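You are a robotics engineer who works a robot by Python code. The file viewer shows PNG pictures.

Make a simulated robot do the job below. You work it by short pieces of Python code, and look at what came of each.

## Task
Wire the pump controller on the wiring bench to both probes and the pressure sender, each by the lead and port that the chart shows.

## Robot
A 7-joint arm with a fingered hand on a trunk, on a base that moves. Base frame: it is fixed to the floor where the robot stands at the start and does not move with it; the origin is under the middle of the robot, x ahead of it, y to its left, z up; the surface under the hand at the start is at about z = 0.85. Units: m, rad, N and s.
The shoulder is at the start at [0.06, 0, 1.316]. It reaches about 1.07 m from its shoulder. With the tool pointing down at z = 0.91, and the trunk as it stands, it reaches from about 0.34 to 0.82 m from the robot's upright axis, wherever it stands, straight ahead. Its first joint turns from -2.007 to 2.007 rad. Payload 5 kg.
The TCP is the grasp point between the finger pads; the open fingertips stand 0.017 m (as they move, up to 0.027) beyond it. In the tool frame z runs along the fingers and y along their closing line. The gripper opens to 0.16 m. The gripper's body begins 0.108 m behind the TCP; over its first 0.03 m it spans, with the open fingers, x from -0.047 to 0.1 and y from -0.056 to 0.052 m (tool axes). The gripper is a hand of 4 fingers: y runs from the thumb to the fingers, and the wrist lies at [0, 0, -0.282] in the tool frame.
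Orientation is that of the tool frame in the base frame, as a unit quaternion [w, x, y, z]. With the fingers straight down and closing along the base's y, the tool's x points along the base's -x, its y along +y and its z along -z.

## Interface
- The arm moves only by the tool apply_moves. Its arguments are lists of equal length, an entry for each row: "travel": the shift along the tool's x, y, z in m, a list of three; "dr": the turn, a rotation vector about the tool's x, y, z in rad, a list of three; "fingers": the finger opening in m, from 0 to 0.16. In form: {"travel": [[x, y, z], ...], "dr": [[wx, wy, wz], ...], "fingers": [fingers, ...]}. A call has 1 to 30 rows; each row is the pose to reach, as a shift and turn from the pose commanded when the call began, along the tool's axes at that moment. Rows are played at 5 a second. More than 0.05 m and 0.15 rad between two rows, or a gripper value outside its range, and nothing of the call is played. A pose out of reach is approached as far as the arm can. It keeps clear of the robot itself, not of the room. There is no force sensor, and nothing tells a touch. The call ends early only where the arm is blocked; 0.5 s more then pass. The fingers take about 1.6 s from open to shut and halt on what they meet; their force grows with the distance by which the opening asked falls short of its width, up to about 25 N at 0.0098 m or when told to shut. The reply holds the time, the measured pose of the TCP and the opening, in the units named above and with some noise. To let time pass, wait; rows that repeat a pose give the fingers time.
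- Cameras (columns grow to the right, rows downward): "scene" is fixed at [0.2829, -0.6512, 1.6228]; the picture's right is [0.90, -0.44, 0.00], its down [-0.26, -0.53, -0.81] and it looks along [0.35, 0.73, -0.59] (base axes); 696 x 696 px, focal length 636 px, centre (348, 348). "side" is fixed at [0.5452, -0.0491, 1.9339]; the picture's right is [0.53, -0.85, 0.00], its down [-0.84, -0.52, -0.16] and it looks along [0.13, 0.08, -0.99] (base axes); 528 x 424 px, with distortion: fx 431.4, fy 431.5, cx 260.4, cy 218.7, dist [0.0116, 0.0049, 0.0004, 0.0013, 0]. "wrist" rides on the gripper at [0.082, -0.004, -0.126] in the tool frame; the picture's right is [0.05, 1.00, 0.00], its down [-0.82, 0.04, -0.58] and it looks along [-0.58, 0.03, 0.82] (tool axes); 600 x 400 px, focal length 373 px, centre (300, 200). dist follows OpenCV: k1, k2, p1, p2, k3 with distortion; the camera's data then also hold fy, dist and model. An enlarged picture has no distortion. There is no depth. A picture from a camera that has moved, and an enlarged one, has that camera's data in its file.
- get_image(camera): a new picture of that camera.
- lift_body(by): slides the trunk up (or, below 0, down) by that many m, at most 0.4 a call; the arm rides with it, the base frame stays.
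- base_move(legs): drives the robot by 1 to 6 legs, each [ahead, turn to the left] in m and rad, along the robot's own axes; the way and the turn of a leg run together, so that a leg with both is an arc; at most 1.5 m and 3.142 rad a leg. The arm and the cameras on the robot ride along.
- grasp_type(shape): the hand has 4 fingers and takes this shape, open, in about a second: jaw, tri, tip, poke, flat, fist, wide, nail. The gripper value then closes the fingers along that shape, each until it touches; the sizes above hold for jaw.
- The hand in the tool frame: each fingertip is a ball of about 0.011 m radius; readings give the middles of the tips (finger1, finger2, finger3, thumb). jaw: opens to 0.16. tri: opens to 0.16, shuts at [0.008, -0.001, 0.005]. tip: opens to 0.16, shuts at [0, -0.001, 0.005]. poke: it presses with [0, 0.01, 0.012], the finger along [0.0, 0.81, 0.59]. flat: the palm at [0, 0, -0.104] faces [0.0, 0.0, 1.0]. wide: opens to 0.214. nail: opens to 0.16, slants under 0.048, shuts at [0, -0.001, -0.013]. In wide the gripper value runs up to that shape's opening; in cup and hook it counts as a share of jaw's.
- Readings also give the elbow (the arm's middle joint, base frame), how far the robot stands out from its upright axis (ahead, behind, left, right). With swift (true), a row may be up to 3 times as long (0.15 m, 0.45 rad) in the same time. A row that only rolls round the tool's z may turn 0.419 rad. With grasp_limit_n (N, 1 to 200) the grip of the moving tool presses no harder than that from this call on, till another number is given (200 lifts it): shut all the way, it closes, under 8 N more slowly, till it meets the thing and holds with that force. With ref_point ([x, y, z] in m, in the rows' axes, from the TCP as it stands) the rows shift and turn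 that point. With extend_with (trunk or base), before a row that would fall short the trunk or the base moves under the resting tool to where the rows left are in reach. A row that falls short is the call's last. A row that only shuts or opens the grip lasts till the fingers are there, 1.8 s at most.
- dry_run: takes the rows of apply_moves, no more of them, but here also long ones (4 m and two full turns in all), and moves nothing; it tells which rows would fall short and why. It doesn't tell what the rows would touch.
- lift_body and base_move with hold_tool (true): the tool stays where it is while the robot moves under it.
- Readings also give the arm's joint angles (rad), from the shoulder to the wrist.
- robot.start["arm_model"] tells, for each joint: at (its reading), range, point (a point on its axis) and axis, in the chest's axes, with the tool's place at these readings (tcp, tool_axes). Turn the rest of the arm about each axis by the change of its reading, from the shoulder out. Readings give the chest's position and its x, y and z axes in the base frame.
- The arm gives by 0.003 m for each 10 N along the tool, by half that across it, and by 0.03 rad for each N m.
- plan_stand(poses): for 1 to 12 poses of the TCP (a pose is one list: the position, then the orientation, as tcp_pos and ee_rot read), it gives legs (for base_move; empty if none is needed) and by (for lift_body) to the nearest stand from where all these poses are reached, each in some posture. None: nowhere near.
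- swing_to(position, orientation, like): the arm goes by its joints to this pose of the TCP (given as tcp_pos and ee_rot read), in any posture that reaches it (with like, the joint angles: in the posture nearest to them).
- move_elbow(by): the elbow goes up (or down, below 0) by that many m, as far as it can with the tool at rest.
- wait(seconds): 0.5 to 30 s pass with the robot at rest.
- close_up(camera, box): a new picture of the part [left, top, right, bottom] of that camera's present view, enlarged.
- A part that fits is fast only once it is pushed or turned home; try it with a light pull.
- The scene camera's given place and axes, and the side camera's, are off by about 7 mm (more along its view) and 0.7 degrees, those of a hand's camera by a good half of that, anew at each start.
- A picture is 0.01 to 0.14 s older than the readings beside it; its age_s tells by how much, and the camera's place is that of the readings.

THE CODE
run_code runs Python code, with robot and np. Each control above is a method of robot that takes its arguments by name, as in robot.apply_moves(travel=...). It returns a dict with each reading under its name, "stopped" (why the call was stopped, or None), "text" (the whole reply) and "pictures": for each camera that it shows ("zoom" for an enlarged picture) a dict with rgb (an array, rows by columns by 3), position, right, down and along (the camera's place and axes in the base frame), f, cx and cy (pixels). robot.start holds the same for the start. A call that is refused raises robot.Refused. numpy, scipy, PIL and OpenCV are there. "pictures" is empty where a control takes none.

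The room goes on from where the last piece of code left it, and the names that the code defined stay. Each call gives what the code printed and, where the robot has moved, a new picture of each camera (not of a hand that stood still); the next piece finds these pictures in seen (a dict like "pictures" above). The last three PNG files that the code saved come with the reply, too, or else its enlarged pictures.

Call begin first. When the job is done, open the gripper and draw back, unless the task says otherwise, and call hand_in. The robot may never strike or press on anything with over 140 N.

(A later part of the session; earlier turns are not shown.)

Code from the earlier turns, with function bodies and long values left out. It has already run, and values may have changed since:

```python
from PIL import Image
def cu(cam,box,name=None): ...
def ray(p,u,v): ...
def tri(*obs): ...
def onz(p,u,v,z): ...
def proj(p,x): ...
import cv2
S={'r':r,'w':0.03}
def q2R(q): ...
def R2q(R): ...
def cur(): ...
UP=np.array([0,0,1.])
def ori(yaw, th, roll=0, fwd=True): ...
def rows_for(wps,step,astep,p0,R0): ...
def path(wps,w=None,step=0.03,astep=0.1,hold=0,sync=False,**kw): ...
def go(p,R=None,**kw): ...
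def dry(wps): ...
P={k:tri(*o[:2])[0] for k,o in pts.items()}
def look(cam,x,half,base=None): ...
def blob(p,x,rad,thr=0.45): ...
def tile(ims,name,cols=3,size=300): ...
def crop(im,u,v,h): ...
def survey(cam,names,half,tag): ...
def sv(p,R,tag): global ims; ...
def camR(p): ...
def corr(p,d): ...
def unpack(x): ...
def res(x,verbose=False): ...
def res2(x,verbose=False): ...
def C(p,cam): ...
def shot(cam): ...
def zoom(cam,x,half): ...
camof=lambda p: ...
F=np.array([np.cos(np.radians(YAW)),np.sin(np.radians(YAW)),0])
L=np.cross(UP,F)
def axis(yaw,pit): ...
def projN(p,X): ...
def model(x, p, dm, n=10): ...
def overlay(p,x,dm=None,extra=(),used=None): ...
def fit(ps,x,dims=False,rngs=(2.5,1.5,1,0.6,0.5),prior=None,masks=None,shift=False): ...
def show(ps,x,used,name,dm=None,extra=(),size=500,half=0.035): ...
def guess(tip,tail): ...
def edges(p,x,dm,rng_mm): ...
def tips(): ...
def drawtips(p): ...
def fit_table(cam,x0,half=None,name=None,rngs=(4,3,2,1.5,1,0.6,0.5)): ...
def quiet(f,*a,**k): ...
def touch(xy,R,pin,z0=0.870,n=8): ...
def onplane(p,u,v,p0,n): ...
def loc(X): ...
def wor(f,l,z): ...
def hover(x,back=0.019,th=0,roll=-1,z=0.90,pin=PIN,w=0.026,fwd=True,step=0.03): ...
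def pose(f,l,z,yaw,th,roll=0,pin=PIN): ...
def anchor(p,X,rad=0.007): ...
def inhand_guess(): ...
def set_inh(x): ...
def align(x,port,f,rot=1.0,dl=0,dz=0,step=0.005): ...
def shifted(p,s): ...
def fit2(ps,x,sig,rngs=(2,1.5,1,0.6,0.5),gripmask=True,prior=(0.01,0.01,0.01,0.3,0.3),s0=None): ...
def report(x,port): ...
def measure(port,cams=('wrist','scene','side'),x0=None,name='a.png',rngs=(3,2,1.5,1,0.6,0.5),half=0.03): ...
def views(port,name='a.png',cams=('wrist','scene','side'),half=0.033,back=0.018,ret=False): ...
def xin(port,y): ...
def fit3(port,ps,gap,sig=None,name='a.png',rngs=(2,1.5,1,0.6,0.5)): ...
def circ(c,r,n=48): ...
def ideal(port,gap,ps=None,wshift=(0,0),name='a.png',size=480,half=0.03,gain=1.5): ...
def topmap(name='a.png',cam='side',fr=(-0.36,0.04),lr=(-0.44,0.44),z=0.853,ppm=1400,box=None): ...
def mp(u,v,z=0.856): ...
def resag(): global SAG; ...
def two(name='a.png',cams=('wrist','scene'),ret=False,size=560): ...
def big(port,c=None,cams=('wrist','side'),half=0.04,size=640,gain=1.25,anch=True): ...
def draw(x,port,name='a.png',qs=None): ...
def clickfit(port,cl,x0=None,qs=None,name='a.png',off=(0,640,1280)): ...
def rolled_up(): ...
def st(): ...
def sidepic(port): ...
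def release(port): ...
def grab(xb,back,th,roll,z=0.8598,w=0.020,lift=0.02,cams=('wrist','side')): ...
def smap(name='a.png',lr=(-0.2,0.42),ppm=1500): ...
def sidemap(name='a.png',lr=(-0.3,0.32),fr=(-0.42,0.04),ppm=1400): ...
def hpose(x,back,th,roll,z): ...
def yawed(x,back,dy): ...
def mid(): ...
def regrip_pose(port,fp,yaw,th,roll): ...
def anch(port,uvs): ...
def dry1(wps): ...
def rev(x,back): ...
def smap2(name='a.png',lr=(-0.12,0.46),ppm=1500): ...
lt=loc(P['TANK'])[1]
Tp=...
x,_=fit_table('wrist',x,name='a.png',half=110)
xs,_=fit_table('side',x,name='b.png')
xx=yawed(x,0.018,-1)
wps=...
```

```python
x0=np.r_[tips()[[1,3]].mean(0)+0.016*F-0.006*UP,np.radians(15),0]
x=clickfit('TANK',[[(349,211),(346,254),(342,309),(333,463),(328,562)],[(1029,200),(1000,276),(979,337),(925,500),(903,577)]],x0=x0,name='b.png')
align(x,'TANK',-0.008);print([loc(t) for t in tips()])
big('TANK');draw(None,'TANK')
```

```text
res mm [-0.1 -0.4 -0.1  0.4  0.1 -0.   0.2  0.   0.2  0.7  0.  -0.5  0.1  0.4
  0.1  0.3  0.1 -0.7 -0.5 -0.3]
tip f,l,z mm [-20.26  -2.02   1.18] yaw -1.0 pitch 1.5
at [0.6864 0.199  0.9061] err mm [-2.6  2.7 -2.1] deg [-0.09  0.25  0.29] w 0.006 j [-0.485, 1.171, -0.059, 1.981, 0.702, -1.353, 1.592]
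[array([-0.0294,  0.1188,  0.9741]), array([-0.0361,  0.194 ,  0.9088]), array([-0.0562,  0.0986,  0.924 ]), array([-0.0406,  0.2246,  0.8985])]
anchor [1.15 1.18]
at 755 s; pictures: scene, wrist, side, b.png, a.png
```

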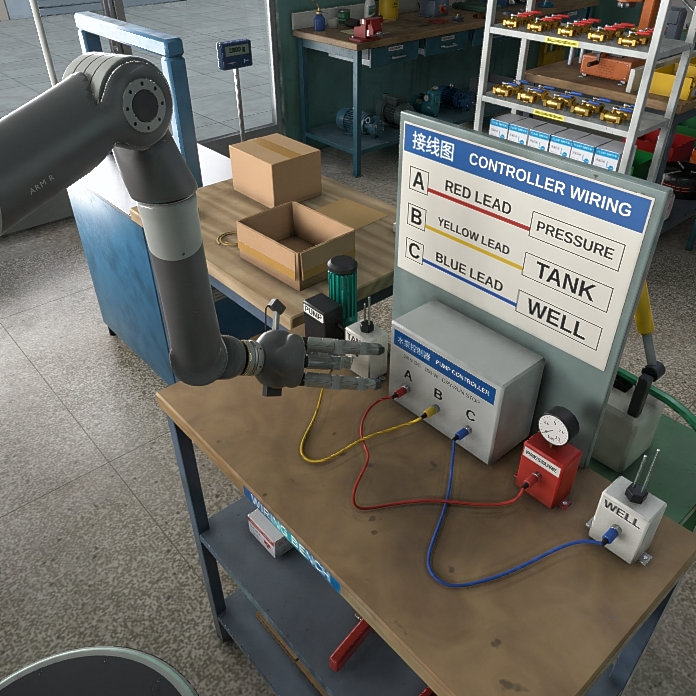

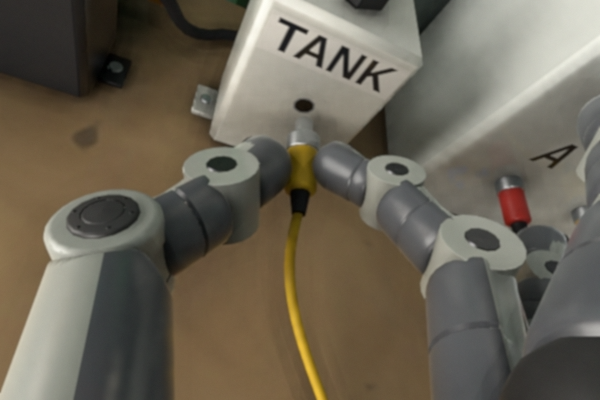

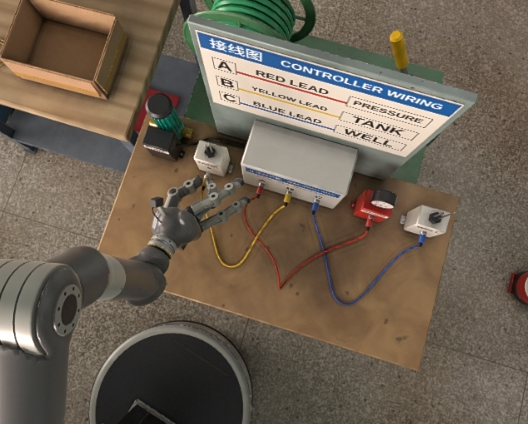

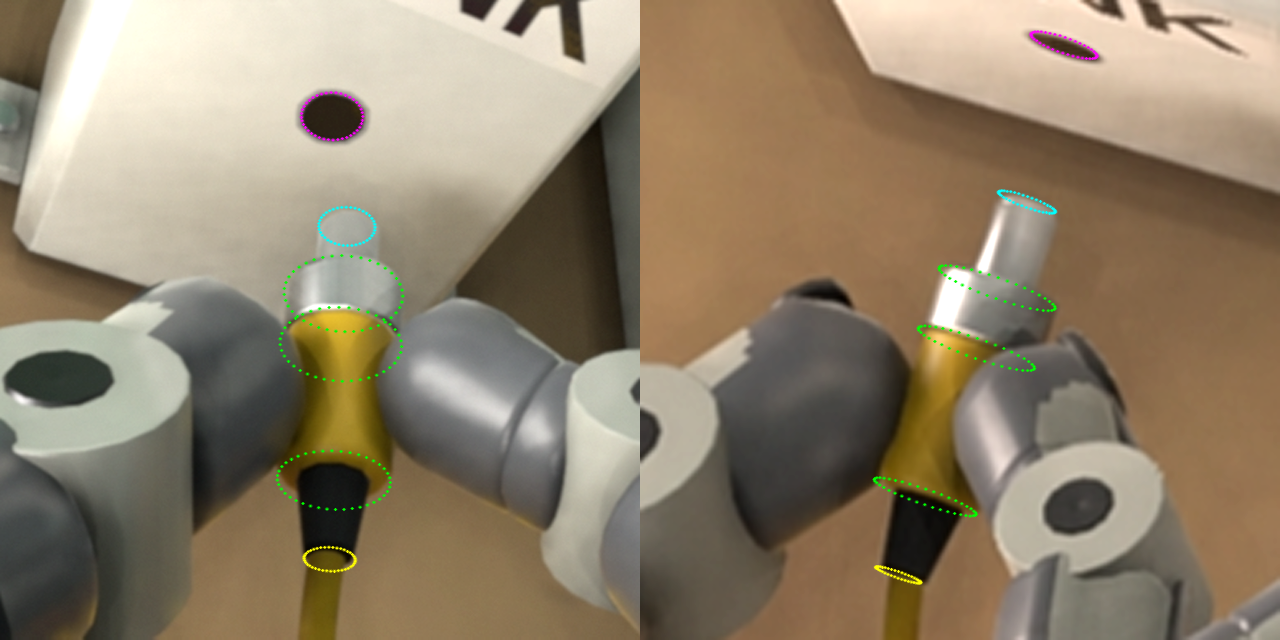

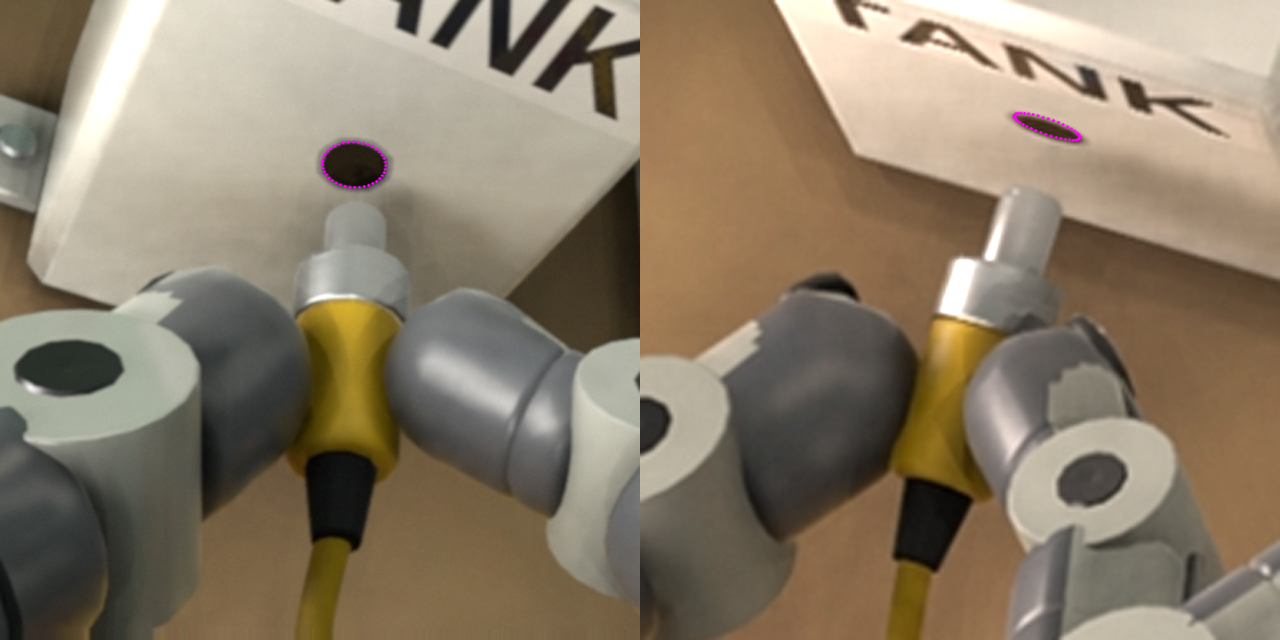

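```python
x=clickfit('TANK',[[(356,202),(353,245),(349,299),(341,452),(335,550)],[(1034,191),(1008,266),(988,327),(936,488),(915,567)]],name='b.png')
align(x,'TANK',-0.0025,rot=0.5,step=0.002)
big('TANK',anch=False,c=P['TANK']-0.010*F,half=0.022);draw(None,'TANK')
```

```text
res mm [-0.1 -0.3 -0.   0.4  0.1  0.1  0.2  0.2  0.3  0.9  0.1 -0.6  0.   0.1
  0.   0.   0.1 -0.7 -0.7 -0.3]
tip f,l,z mm [-8.07 -0.75 -0.66] yaw 0.1 pitch -0.4
at [0.6951 0.2009 0.9067] err mm [ 0.9  2.4 -2. ] deg [-0.14  0.43  0.36] w 0.006 j [-0.485, 1.171, -0.059, 1.965, 0.698, -1.335, 1.58]
at 756 s; pictures: scene, wrist, side, b.png, a.png
```

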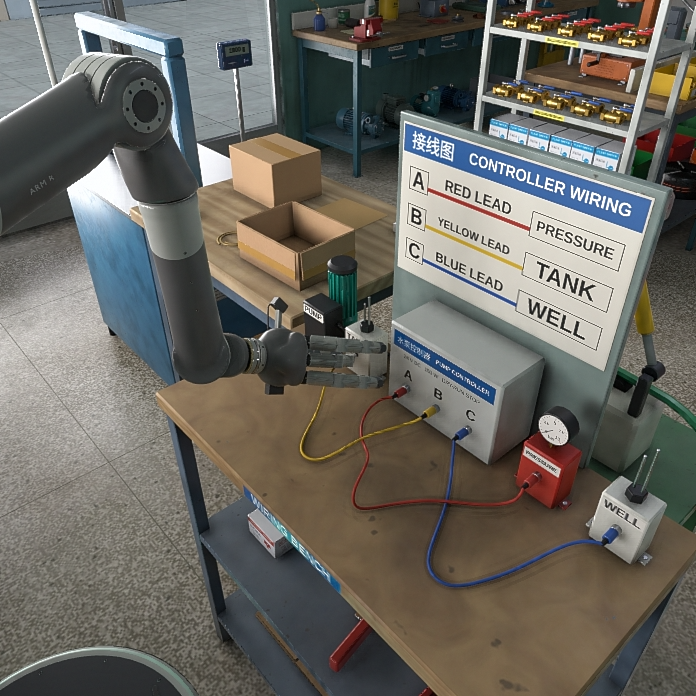

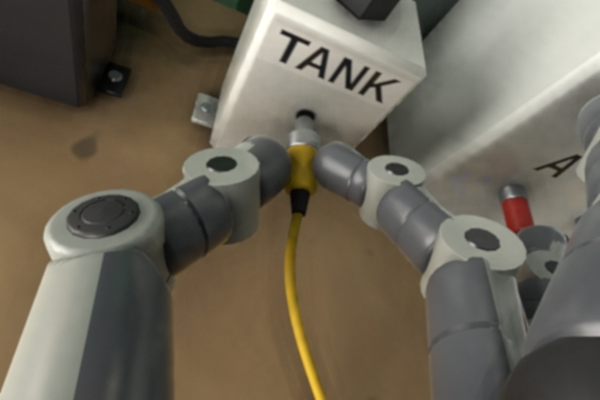

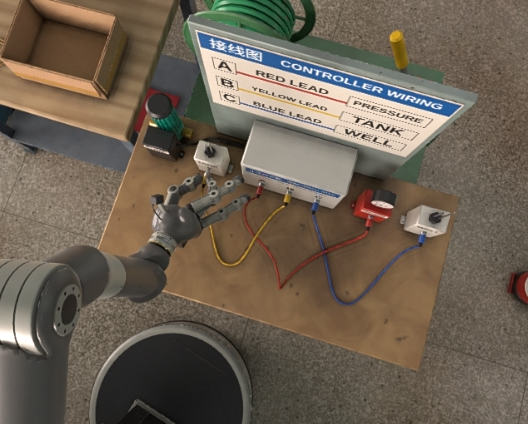

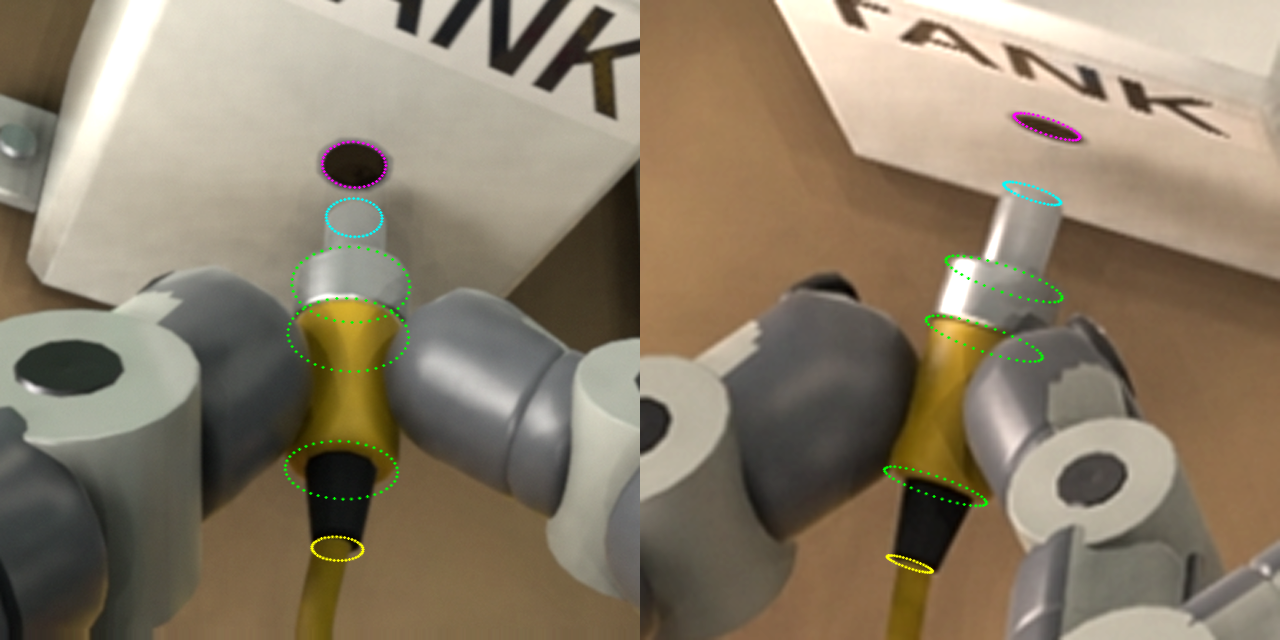

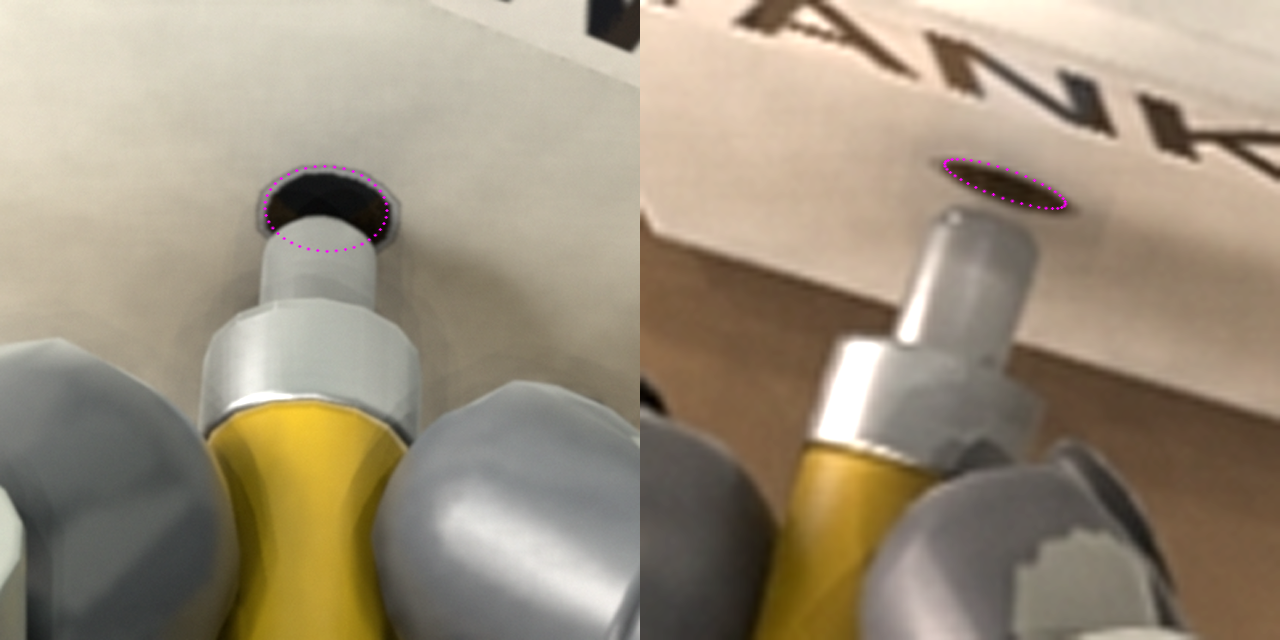

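```python
def pair(port,half=0.016,size=420):
    qs=big(port,anch=False,c=P[port]-0.006*F,half=half,size=size);return [q['rgb'] for q in qs]
ims=[]
go(S['cp']+0.0004*UP-0.0002*L+0.0012*F,step=0.001,hold=1);ims.append(pair('TANK'))
go(S['cp']+0.001*F,step=0.001,hold=1);ims.append(pair('TANK'))
tile([i[k] for k in range(2) for i in ims],'a.png',len(ims),520);st()
```

```text
at [0.6959 0.2    0.9076] err mm [ 0.5  1.4 -1.5] deg [-0.14  0.43  0.36] w 0.006 j [-0.483, 1.168, -0.061, 1.963, 0.693, -1.328, 1.578]
at [0.6954 0.2016 0.9069] err mm [-1.   2.7 -2.2] deg [-0.14  0.43  0.36] w 0.006 j [-0.485, 1.169, -0.061, 1.96, 0.695, -1.326, 1.576]
tcp [-0.0338  0.2101  0.9069] cmd [-0.0336  0.2072  0.9091] defl f mm 0.2 w 0.006
at 758 s; pictures: scene, wrist, side, a.png
```

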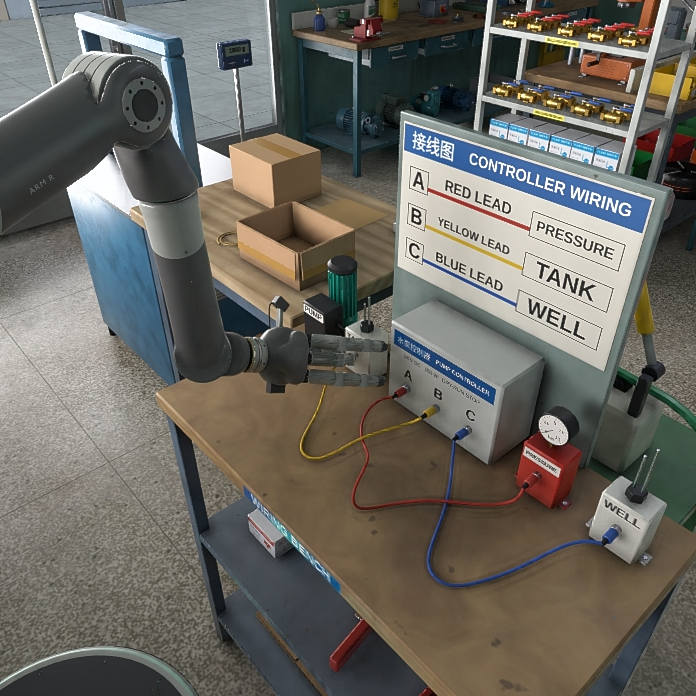

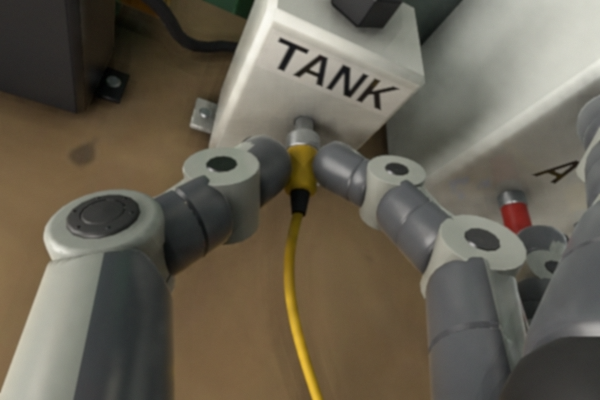

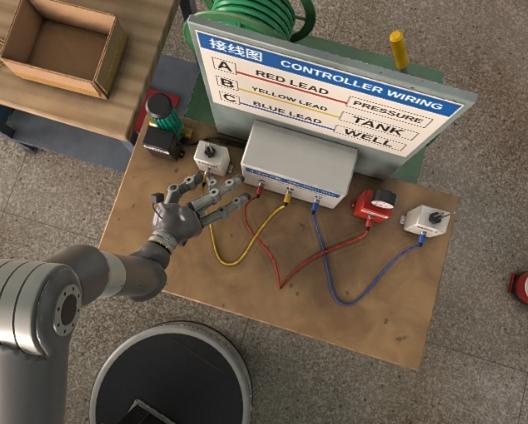

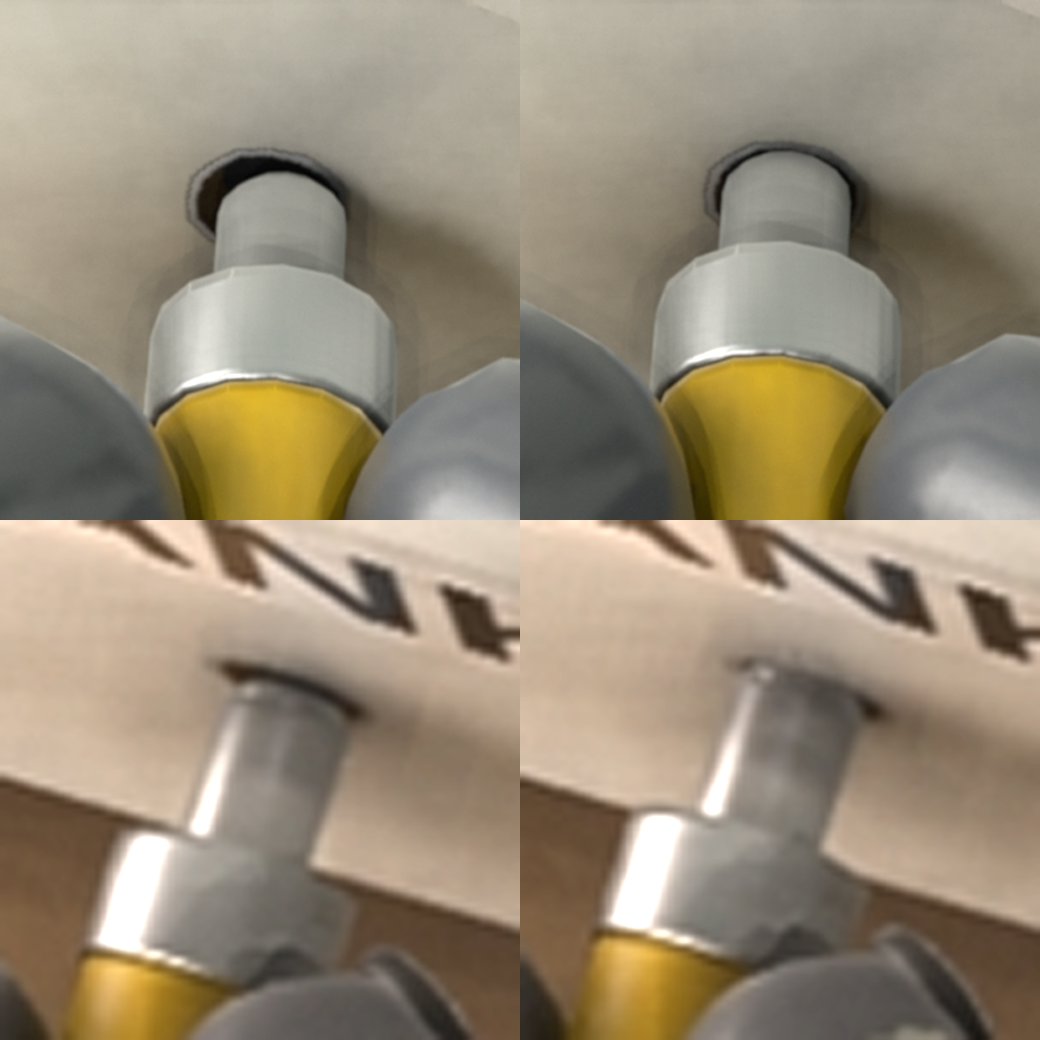

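```python
ims=[]
def plugy():
    im=robot.get_image(camera='wrist')['pictures']['wrist']['rgb'].astype(float)
    r=im[120:225,280:325];dark=(r.sum(2)<110);yy,xx_=np.nonzero(dark[60:]);return round(yy.mean(),1),round(xx_.mean(),1),len(yy)
b0=plugy();print(b0)
for k in range(3):
    go(S['cp']+0.001*F,step=0.001,hold=1);ims.append(pair('TANK'));b=plugy();print(b)
    if abs(b[0]-b0[0])>1.2 or abs(b[1]-b0[1])>1.5: print('shifted');break
tile([i[k] for k in range(2) for i in ims],'a.png',len(ims),440);st()
```

```text
(np.float64(16.7), np.float64(16.2), 570)
at [0.6967 0.2013 0.9076] err mm [-0.6  2.2 -1.5] deg [-0.14  0.43  0.36] w 0.006 j [-0.483, 1.169, -0.061, 1.958, 0.693, -1.325, 1.574]
(np.float64(16.7), np.float64(16.7), 579)
at [0.697  0.2016 0.9073] err mm [-1.3  2.2 -1.8] deg [-0.14  0.43  0.36] w 0.0046 j [-0.483, 1.171, -0.061, 1.957, 0.693, -1.323, 1.574]
(np.float64(1.7), np.float64(16.9), 33)
shifted
tcp [-0.0323  0.2097  0.9073] cmd [-0.0316  0.2072  0.9091] defl f mm 0.7 w 0.0046
at 760 s; pictures: scene, wrist, side, a.png
```

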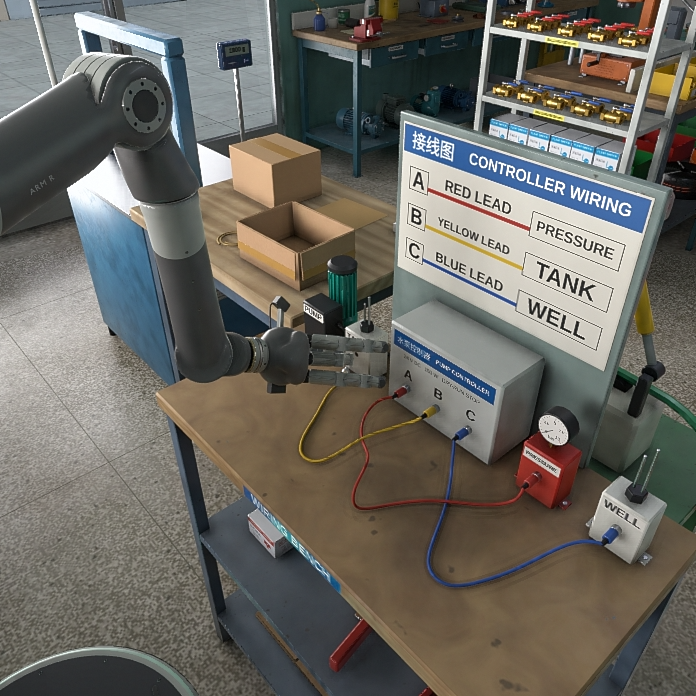

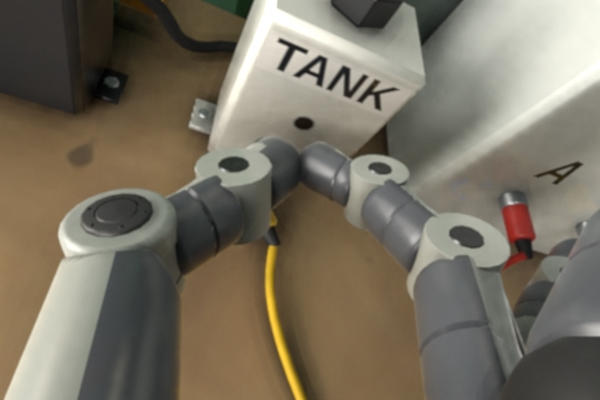

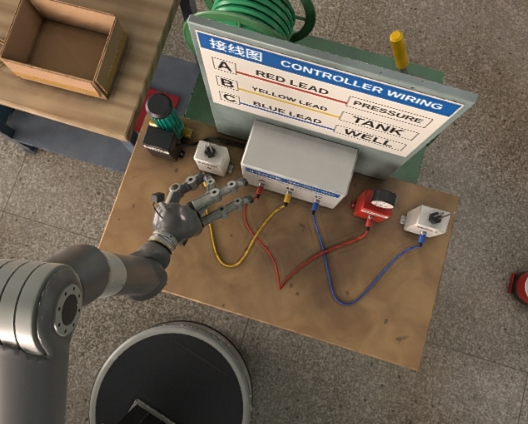

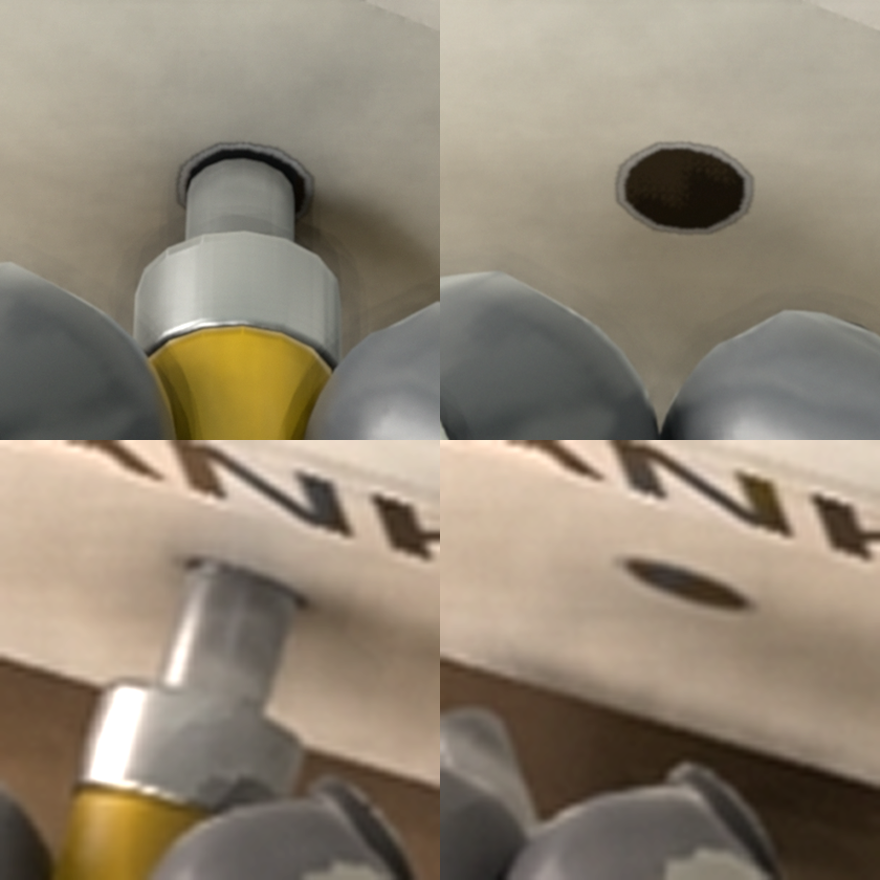

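```python
def holepx(box=[264,96,344,150]):
    p=robot.close_up(camera='wrist',box=box)['pictures']['zoom'];g=p['rgb'].astype(float).mean(2)
    m=(g<np.percentile(g,50)*0.45).astype(np.uint8);n,lab,stt,cen=cv2.connectedComponentsWithStats(m)
    ok=[i for i in range(1,n) if stt[i,4]>3000 and stt[i,1]+stt[i,3]<g.shape[0]-2 and stt[i,0]>0]
    i=max(ok,key=lambda i:stt[i,4]);sc=stt[i,2]/8.7
    return cen[i]/sc0 if 'sc0' in globals() else (cen[i],sc,p)
globals().pop('sc0',None)
c,sc,p=holepx();print(c,sc);sc0=sc;Image.fromarray(p['rgb']).save('a.png')
import io,contextlib
def qgo(*a,**k):
    with contextlib.redirect_stdout(io.StringIO()): return go(*a,**k)
base=S['cp'].copy()
print('still',[holepx().round(2) for _ in range(3)])
for rep in range(2):
    qgo(base-0.006*F,step=0.002,hold=2);o=[holepx()]
    for k in range(6):
        qgo(base+(-0.005+0.001*k)*F,step=0.001,hold=1);o.append(holepx())
    print('1mm steps',np.round(o,2).tolist())
for rep in range(3):
    qgo(base-0.008*F,step=0.002,hold=1);qgo(base-0.005*F,step=0.001,hold=2);a=holepx();qgo(base,step=0.001,hold=2);b=holepx();print('feed',a.round(2),b.round(2))
```

```text
[298.1575 202.9542] 16.551724137931036
still [array([18.02, 12.26]), array([18.02, 12.26]), array([18.02, 12.26])]
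1mm steps [[17.8, 7.8], [17.41, 8.37], [17.29, 9.03], [17.75, 10.42], [17.64, 10.17], [17.85, 11.47], [16.98, 12.23]]
1mm steps [[17.77, 7.9], [16.96, 8.87], [18.03, 9.71], [17.95, 9.57], [18.8, 10.44], [18.04, 11.42], [17.75, 11.98]]
feed [17.66  8.82] [17.72 12.07]
feed [17.62  7.82] [18.07 12.16]
feed [18.26  8.3 ] [17.38 11.59]
at 785 s; pictures: scene, wrist, side, a.png
```

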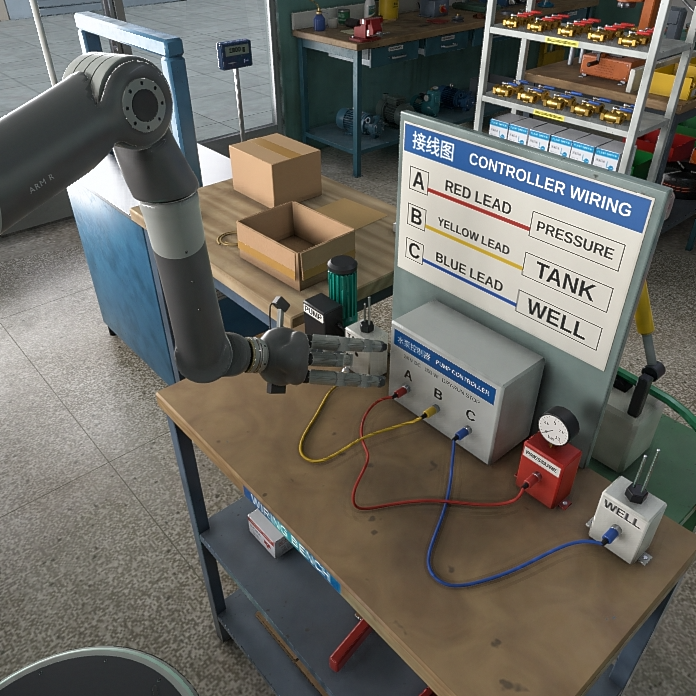

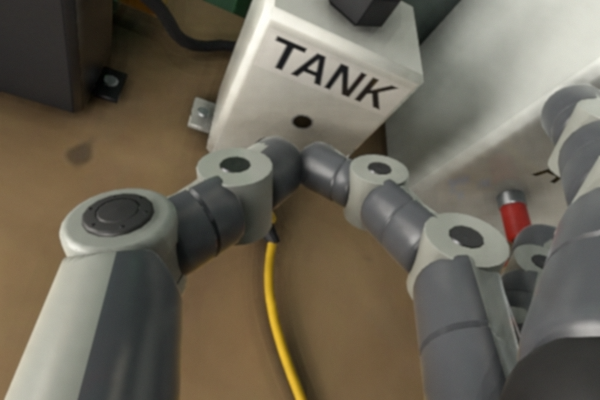

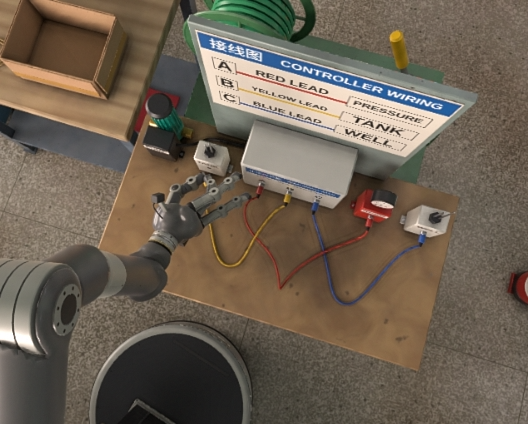

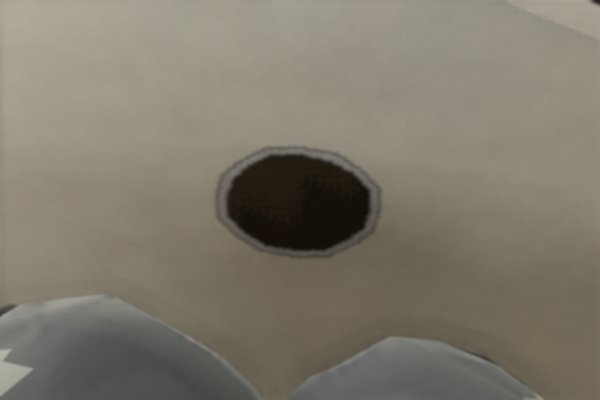

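```python
import inspect
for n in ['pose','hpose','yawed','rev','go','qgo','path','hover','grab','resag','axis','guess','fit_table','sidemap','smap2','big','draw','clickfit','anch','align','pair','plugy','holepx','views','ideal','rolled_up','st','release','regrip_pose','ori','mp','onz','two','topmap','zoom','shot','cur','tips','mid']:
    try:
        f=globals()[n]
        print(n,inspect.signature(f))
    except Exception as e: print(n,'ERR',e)
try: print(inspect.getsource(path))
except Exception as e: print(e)
print(loc(S['cp']),S['r']['text'])
```

```text
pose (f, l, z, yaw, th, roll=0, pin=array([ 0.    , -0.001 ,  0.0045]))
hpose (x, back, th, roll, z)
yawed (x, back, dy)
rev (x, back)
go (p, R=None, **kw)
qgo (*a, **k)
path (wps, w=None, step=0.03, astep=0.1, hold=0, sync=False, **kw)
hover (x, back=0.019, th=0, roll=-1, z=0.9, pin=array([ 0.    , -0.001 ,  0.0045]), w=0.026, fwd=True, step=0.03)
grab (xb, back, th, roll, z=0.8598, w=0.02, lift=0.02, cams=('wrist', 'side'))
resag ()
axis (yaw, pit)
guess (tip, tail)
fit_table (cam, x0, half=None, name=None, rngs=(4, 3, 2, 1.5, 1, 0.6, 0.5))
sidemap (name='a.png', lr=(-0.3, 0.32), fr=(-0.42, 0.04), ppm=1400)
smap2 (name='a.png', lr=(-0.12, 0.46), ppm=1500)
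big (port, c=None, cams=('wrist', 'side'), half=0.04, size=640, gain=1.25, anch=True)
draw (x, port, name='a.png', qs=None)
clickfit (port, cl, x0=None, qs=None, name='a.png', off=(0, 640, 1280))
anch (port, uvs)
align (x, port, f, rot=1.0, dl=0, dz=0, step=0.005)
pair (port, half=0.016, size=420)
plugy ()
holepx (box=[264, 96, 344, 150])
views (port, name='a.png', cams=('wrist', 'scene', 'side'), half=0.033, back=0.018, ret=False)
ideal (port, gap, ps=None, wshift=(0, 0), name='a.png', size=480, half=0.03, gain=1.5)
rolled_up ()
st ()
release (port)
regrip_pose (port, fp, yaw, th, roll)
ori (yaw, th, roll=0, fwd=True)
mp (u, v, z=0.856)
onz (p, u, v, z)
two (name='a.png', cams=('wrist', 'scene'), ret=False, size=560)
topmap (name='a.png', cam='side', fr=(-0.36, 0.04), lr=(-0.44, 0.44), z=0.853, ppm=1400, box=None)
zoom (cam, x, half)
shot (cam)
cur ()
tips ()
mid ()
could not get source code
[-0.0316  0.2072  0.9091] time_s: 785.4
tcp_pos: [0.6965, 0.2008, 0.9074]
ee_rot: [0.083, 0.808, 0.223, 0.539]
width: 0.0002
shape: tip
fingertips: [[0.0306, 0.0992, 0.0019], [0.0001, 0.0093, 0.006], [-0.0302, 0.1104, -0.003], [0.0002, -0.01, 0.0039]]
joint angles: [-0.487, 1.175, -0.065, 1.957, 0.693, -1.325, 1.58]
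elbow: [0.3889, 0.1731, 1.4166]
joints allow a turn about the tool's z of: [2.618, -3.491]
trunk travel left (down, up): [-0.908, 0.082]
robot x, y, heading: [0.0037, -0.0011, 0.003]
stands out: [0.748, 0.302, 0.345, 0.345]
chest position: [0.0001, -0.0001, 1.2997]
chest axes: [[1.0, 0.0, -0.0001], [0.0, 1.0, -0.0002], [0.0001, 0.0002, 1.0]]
at 785 s; pictures: none, as the robot has not moved
```

```python
path([(S['cp']-0.04*F+0.025*UP,S['cR']),pose(-0.13,0.2,0.96,15,60,12)],w=0.02)
print(loc(S['cp']),S['r']['stopped'])
sidemap('a.png',lr=(-0.1,0.42))
```

```text
at [0.6009 0.167  0.9633] err mm [-1.1  2.4 -0.5] deg [0.06 0.24 0.  ] w 0.0205 j [-0.424, 0.934, -0.01, 2.334, 0.646, -1.388, 1.773]
[-0.1336  0.1986  0.9638] None
at 787 s; pictures: scene, wrist, side, a.png
```

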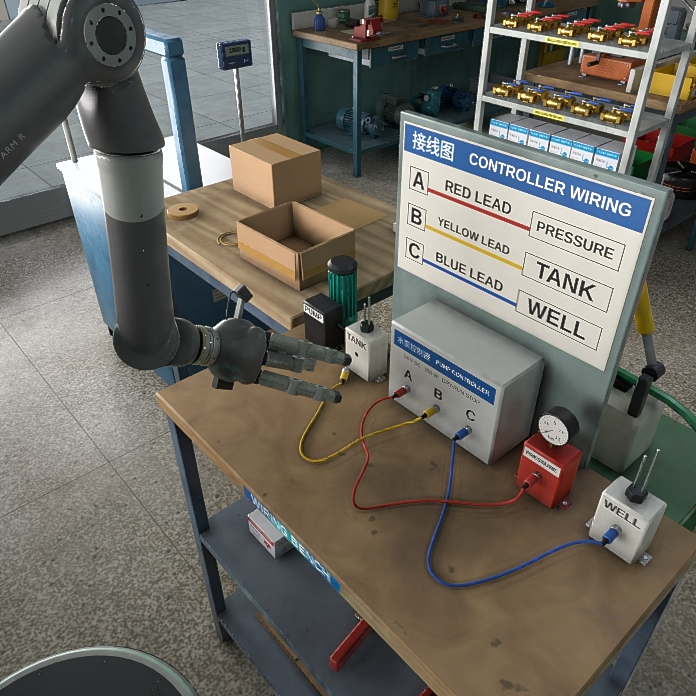

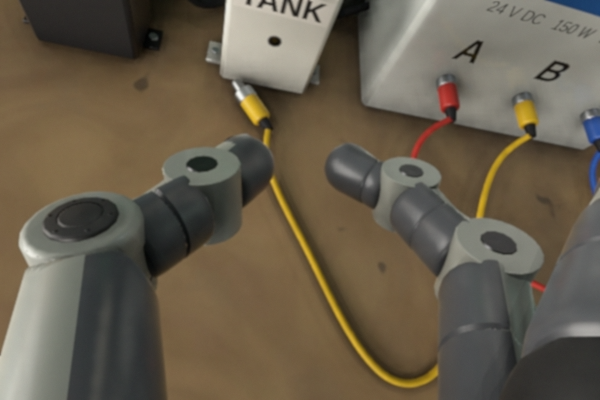

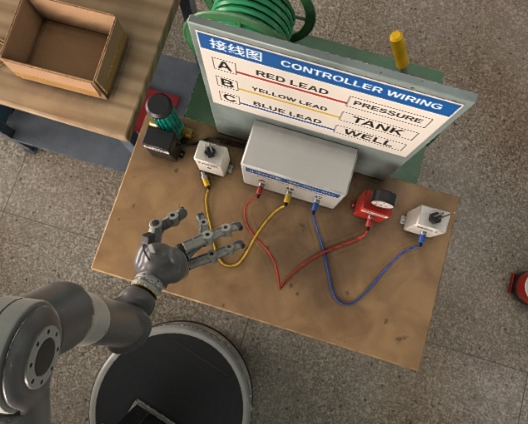

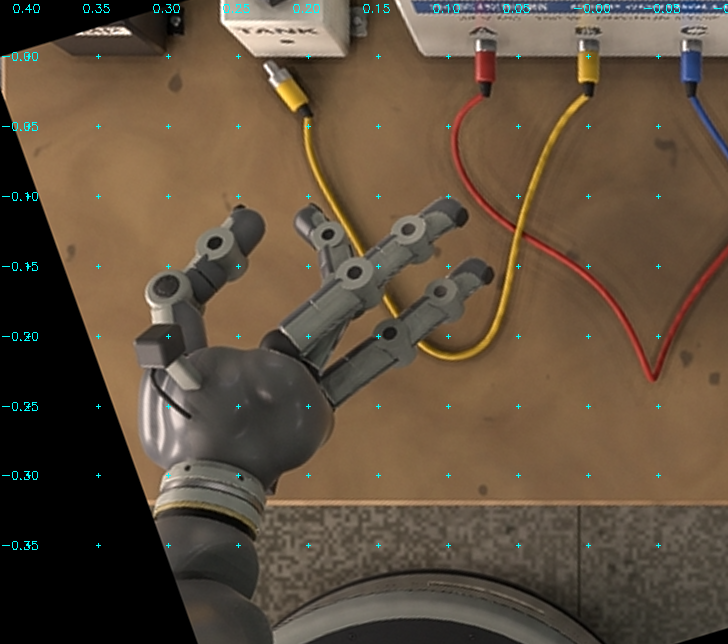

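```python
pw=seen['wrist']
tip=onz(pw,236,81,0.856); tail=onz(pw,268,126,0.856)
print(loc(tip),loc(tail))
x0=guess(tip,tail); print(x0)
xw=fit_table('wrist',x0,name='a.png'); print(xw)
xs=fit_table('side',x0,name='b.png'); print(xs)
from PIL import Image
z=robot.close_up(camera='side',box=[130,260,230,340])
Image.fromarray(z['pictures']['zoom']['rgb']).save('c.png')
print([ (j['range']) for j in robot.start['arm_model']['joints']] if 'joints' in robot.start['arm_model'] else robot.start['arm_model'])
```

```text
[0.0046 0.2291 0.856 ] [-0.0327  0.2009  0.856 ]
[0.7203 0.2204 0.856  0.9088 0.    ]
wrist [0.7191 0.223  0.856 ] 47.9 used 0.45
(array([ 0.7191,  0.223 ,  0.856 ,  0.8362, -0.    ]), {'position': array([0.5224, 0.1778, 1.0882]), 'right': array([ 0.275 , -0.926 ,  0.2585]), 'down': array([-0.8441, -0.3612, -0.3962]), 'along': array([ 0.4603, -0.1093, -0.881 ]), 'f': 1244.2, 'cx': 474.3, 'cy': 561.0, 'age_s': 0.026, 'rgb': array([[[ 19,  19,  17],
        [ 18,  18,  16],
        [ 19,  18,  17],
        ...,
        [ 55,  47,  33],
        [ 54,  49,  34],
        [ 51,  47,  31]],

       [[ 19,  19,  16],
        [ 19,  19,  17],
        [ 19,  19,  16],
        ...,
        [ 55,  47,  33],
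        [ 53,  46,  32],
        [ 55,  49,  34]],

       [[ 19,  19,  15],
        [ 20,  20,  17],
        [ 19,  20,  17],
        ...,
        [ 57,  48,  34],
        [ 56,  48,  34],
        [ 56,  48,  33]],

       ...,

       [[149, 123,  85],
        [149, 123,  85],
        [149, 122,  86],
        ...,
        [101, 103, 102],
        [100, 102, 100],
        [101, 102, 101]],

       [[150, 124,  85],
        [149, 123,  86],
        [149, 122,  85],
        ...,
        [100, 102, 101],
        [100, 102, 100],
        [101, 101, 100]],

       [[149, 124,  85],
        [150, 124,  87],
        [149, 122,  86],
        ...,
        [102, 104, 103],
        [101, 102, 101],
        [102, 101, 100]]], shape=(400, 600, 3), dtype=uint8), 'g2': array([[[ 8.9924,  8.9747,  7.8154,  5.3042],
        [ 9.0011,  8.9783,  7.8291,  5.309 ],
        [ 9.0281,  9.0026,  7.8394,  5.3206],
        ...,
        [13.3224, 11.4759,  7.9944,  7.4498],
        [13.2091, 11.5244,  8.0069,  7.4229],
        [13.1589, 11.5564,  8.0085,  7.4145]],

       [[ 9.0284,  9.0163,  7.784 ,  5.3128],
        [ 9.0287,  9.0213,  7.8036,  5.3175],
        [ 9.0384,  9.0402,  7.8256,  5.327 ],
        ...,
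        [13.3591, 11.4658,  7.9892,  7.4609],
        [13.2573, 11.5031,  8.0066,  7.4365],
        [13.2128, 11.5297,  8.0102,  7.4292]],

       [[ 9.1032,  9.0858,  7.7382,  5.3314],
        [ 9.0871,  9.0908,  7.7709,  5.3355],
        [ 9.0611,  9.0954,  7.8236,  5.3414],
        ...,
        [13.4408, 11.4476,  7.9759,  7.487 ],
        [13.3552, 11.4697,  8.0044,  7.4687],
        [13.3188, 11.488 ,  8.0126,  7.4636]],

       ...,

       [[15.3938, 12.6926,  8.8158, 11.3632],
        [15.3943, 12.6801,  8.8271, 11.3619],
        [15.3965, 12.6548,  8.85  , 11.3616],
        ...,
        [12.0585, 12.2565, 12.1258, 10.6012],
        [12.0712, 12.2524, 12.0959, 10.5697],
        [12.082 , 12.2472, 12.0826, 10.5581]],

       [[15.3902, 12.6951,  8.8208, 11.3704],
        [15.3932, 12.6799,  8.8312, 11.3671],
        [15.3997, 12.65  ,  8.8522, 11.3628],
        ...,
        [12.0521, 12.2506, 12.1274, 10.5852],
        [12.0742, 12.2438, 12.0922, 10.5558],
        [12.0896, 12.2369, 12.0764, 10.5451]],

       [[15.3861, 12.697 ,  8.8254, 11.3746],
        [15.3901, 12.6805,  8.8355, 11.3704],
        [15.3985, 12.6486,  8.8555, 11.3641],
        ...,
        [12.0524, 12.2474, 12.1279, 10.5817],
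        [12.0784, 12.2385, 12.0915, 10.5533],
        [12.0959, 12.2304, 12.0748, 10.5426]]],
      shape=(400, 600, 4), dtype=float32)})
side [0.72   0.2235 0.856 ] 43.1 used 0.31
(array([0.72  , 0.2235, 0.856 , 0.7528, 0.    ]), {'position': array([ 0.5473, -0.0533,  1.9317]), 'right': array([ 0.5276, -0.8494,  0.0013]), 'down': array([-0.8387, -0.5213, -0.1579]), 'along': array([ 0.1348,  0.0822, -0.9875]), 'f': 2587.2, 'cx': 590.7, 'cy': 470.7, 'age_s': 0.048, 'rgb': array([[[ 44,  43,  43],
        [ 44,  43,  43],
        [ 44,  43,  43],
        ...,
        [253, 240, 224],
        [206, 194, 179],
        [186, 177, 162]],

       [[ 44,  44,  43],
        [ 44,  44,  43],
        [ 44,  45,  43],
        ...,
        [238, 227, 211],
        [197, 187, 172],
        [185, 176, 162]],

       [[ 44,  44,  42],
        [ 44,  45,  42],
        [ 44,  45,  43],
        ...,
        [222, 210, 195],
        [187, 176, 162],
        [189, 180, 166]],

       ...,

       [[152, 119,  81],
        [152, 119,  81],
        [152, 119,  81],
        ...,
        [127,  97,  67],
        [128,  98,  68],
        [127,  97,  68]],

       [[153, 119,  82],
        [153, 119,  82],
        [151, 117,  80],
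        ...,
        [128,  98,  67],
        [128,  98,  67],
        [128,  99,  69]],

       [[152, 118,  81],
        [152, 119,  82],
        [152, 119,  82],
        ...,
        [127,  97,  66],
        [127,  97,  67],
        [127,  98,  68]]], shape=(425, 528, 3), dtype=uint8), 'g2': array([[[10.949 , 10.9257, 10.6589,  7.3194],
        [10.9386, 10.9488, 10.6543,  7.3234],
        [10.9146, 11.011 , 10.6387,  7.3345],
        ...,
        [13.4694, 12.8385, 11.933 , 15.0797],
        [13.4636, 12.7911, 11.8326, 14.4611],
        [13.4565, 12.7681, 11.7834, 14.1708]],

       [[10.9468, 10.9633, 10.6233,  7.3193],
        [10.9358, 10.983 , 10.6231,  7.3234],
        [10.9106, 11.0329, 10.6184,  7.3333],
        ...,
        [13.4671, 12.8306, 11.9248, 15.0011],
        [13.4607, 12.782 , 11.8241, 14.3842],
        [13.4535, 12.7592, 11.7768, 14.1049]],

       [[10.9511, 11.0216, 10.5538,  7.3159],
        [10.9388, 11.0335, 10.5631,  7.3203],
        [10.9093, 11.0583, 10.581 ,  7.3267],
        ...,
        [13.4646, 12.8083, 11.9033, 14.8092],
        [13.4568, 12.7576, 11.8041, 14.2079],
        [13.4494, 12.7357, 11.7622, 13.9595]],

       ...,

       [[15.9241, 12.4377,  8.4969, 11.2844],
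        [15.9268, 12.4375,  8.4925, 11.2809],
        [15.933 , 12.4377,  8.4825, 11.2744],
        ...,
        [15.7887, 12.0847,  8.3966, 10.3556],
        [15.7838, 12.0942,  8.3966, 10.3619],
        [15.7794, 12.096 ,  8.4007, 10.3641]],

       [[15.9254, 12.4224,  8.5138, 11.2896],
        [15.9263, 12.4247,  8.5079, 11.2847],
        [15.9297, 12.4323,  8.4911, 11.2744],
        ...,
        [15.8136, 12.0966,  8.3624, 10.3593],
        [15.8038, 12.1084,  8.3669, 10.3683],
        [15.7951, 12.1112,  8.376 , 10.3727]],

       [[15.9254, 12.415 ,  8.5222, 11.2913],
        [15.9256, 12.4183,  8.5158, 11.2861],
        [15.928 , 12.429 ,  8.4965, 11.2751],
        ...,
        [15.8226, 12.1012,  8.3486, 10.3589],
        [15.8098, 12.114 ,  8.3556, 10.3687],
        [15.7991, 12.1173,  8.3667, 10.3738]]],
      shape=(425, 528, 4), dtype=float32)})
{'at': [0.2974, 0.19303, -0.10018, 1.79891, -0.36268, 1.35874, -2.35881], 'range': [[-1.95477, 1.95477], [-0.31416, 2.70526], [-2.56563, 2.56563], [0.03491, 2.56563], [-2.86234, 2.86234], [-2.86234, 2.86234], [-3.00197, 3.00197]], 'point': [[0.06, 0.0, -0.0999], [0.0599, 0.0, 0.0001], [0.0812, -0.0066, 0.114], [0.1667, -0.0369, 0.3722], [0.2874, -0.0876, 0.357], [0.5118, -0.1836, 0.248], [0.5118, -0.1836, 0.178]], 'axis': [[0.0, 0.0, -1.0], [0.293, 0.9561, 0.0], [0.1834, -0.0562, 0.9814], [0.3854, 0.9226, -0.0191], [0.8395, -0.3591, -0.4079], [0.6141, 0.6106, -0.5], [0.0002, 0.0001, -1.0]], 'slides': [False, False, False, False, False, False, False], 'tcp': [0.5119, -0.1836, -0.0338], 'tool_axes': [[-1.0, 0.0002, -0.0002], [0.0002, 1.0, 0.0001], [0.0002, 0.0001, -1.0]]}
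at 787 s; pictures: a.png, b.png, c.png
```

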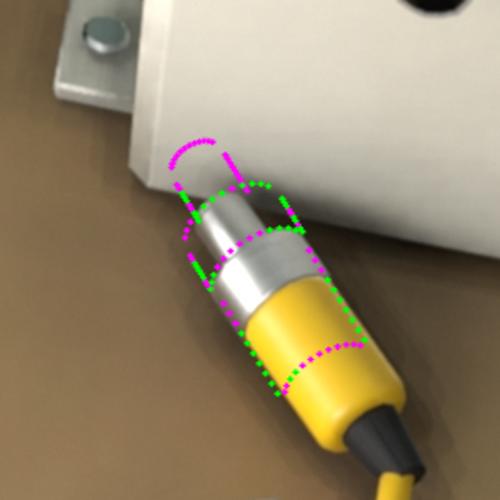

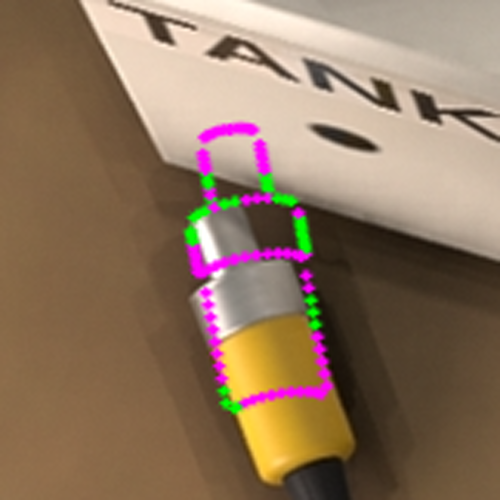

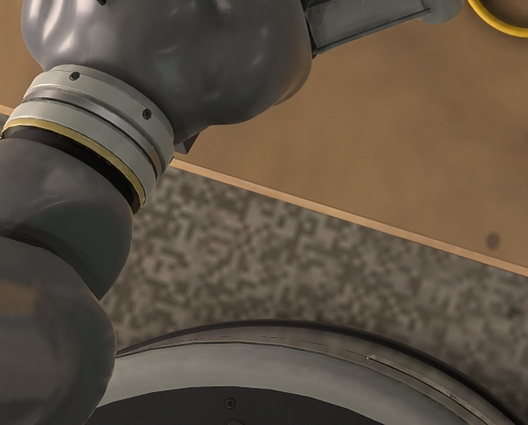

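```python
x0=np.r_[wor(-0.0135,0.2215,0.856),np.radians(51),0]
xw=fit_table('wrist',x0,name='a.png')[0]; print(loc(xw[:3]))
xs=fit_table('side',x0,name='b.png')[0]; print(loc(xs[:3]))
print(rev(xw,0.018))
```

```text
wrist [0.7126 0.2166 0.856 ] 50.9 used 0.71
[-0.0134  0.2202  0.856 ]
side [0.7115 0.2177 0.856 ] 53.9 used 0.74
[-0.0141  0.2216  0.856 ]
[ 0.6899  0.1886  0.856  -2.2531  0.    ]
at 787 s; pictures: a.png, b.png
```

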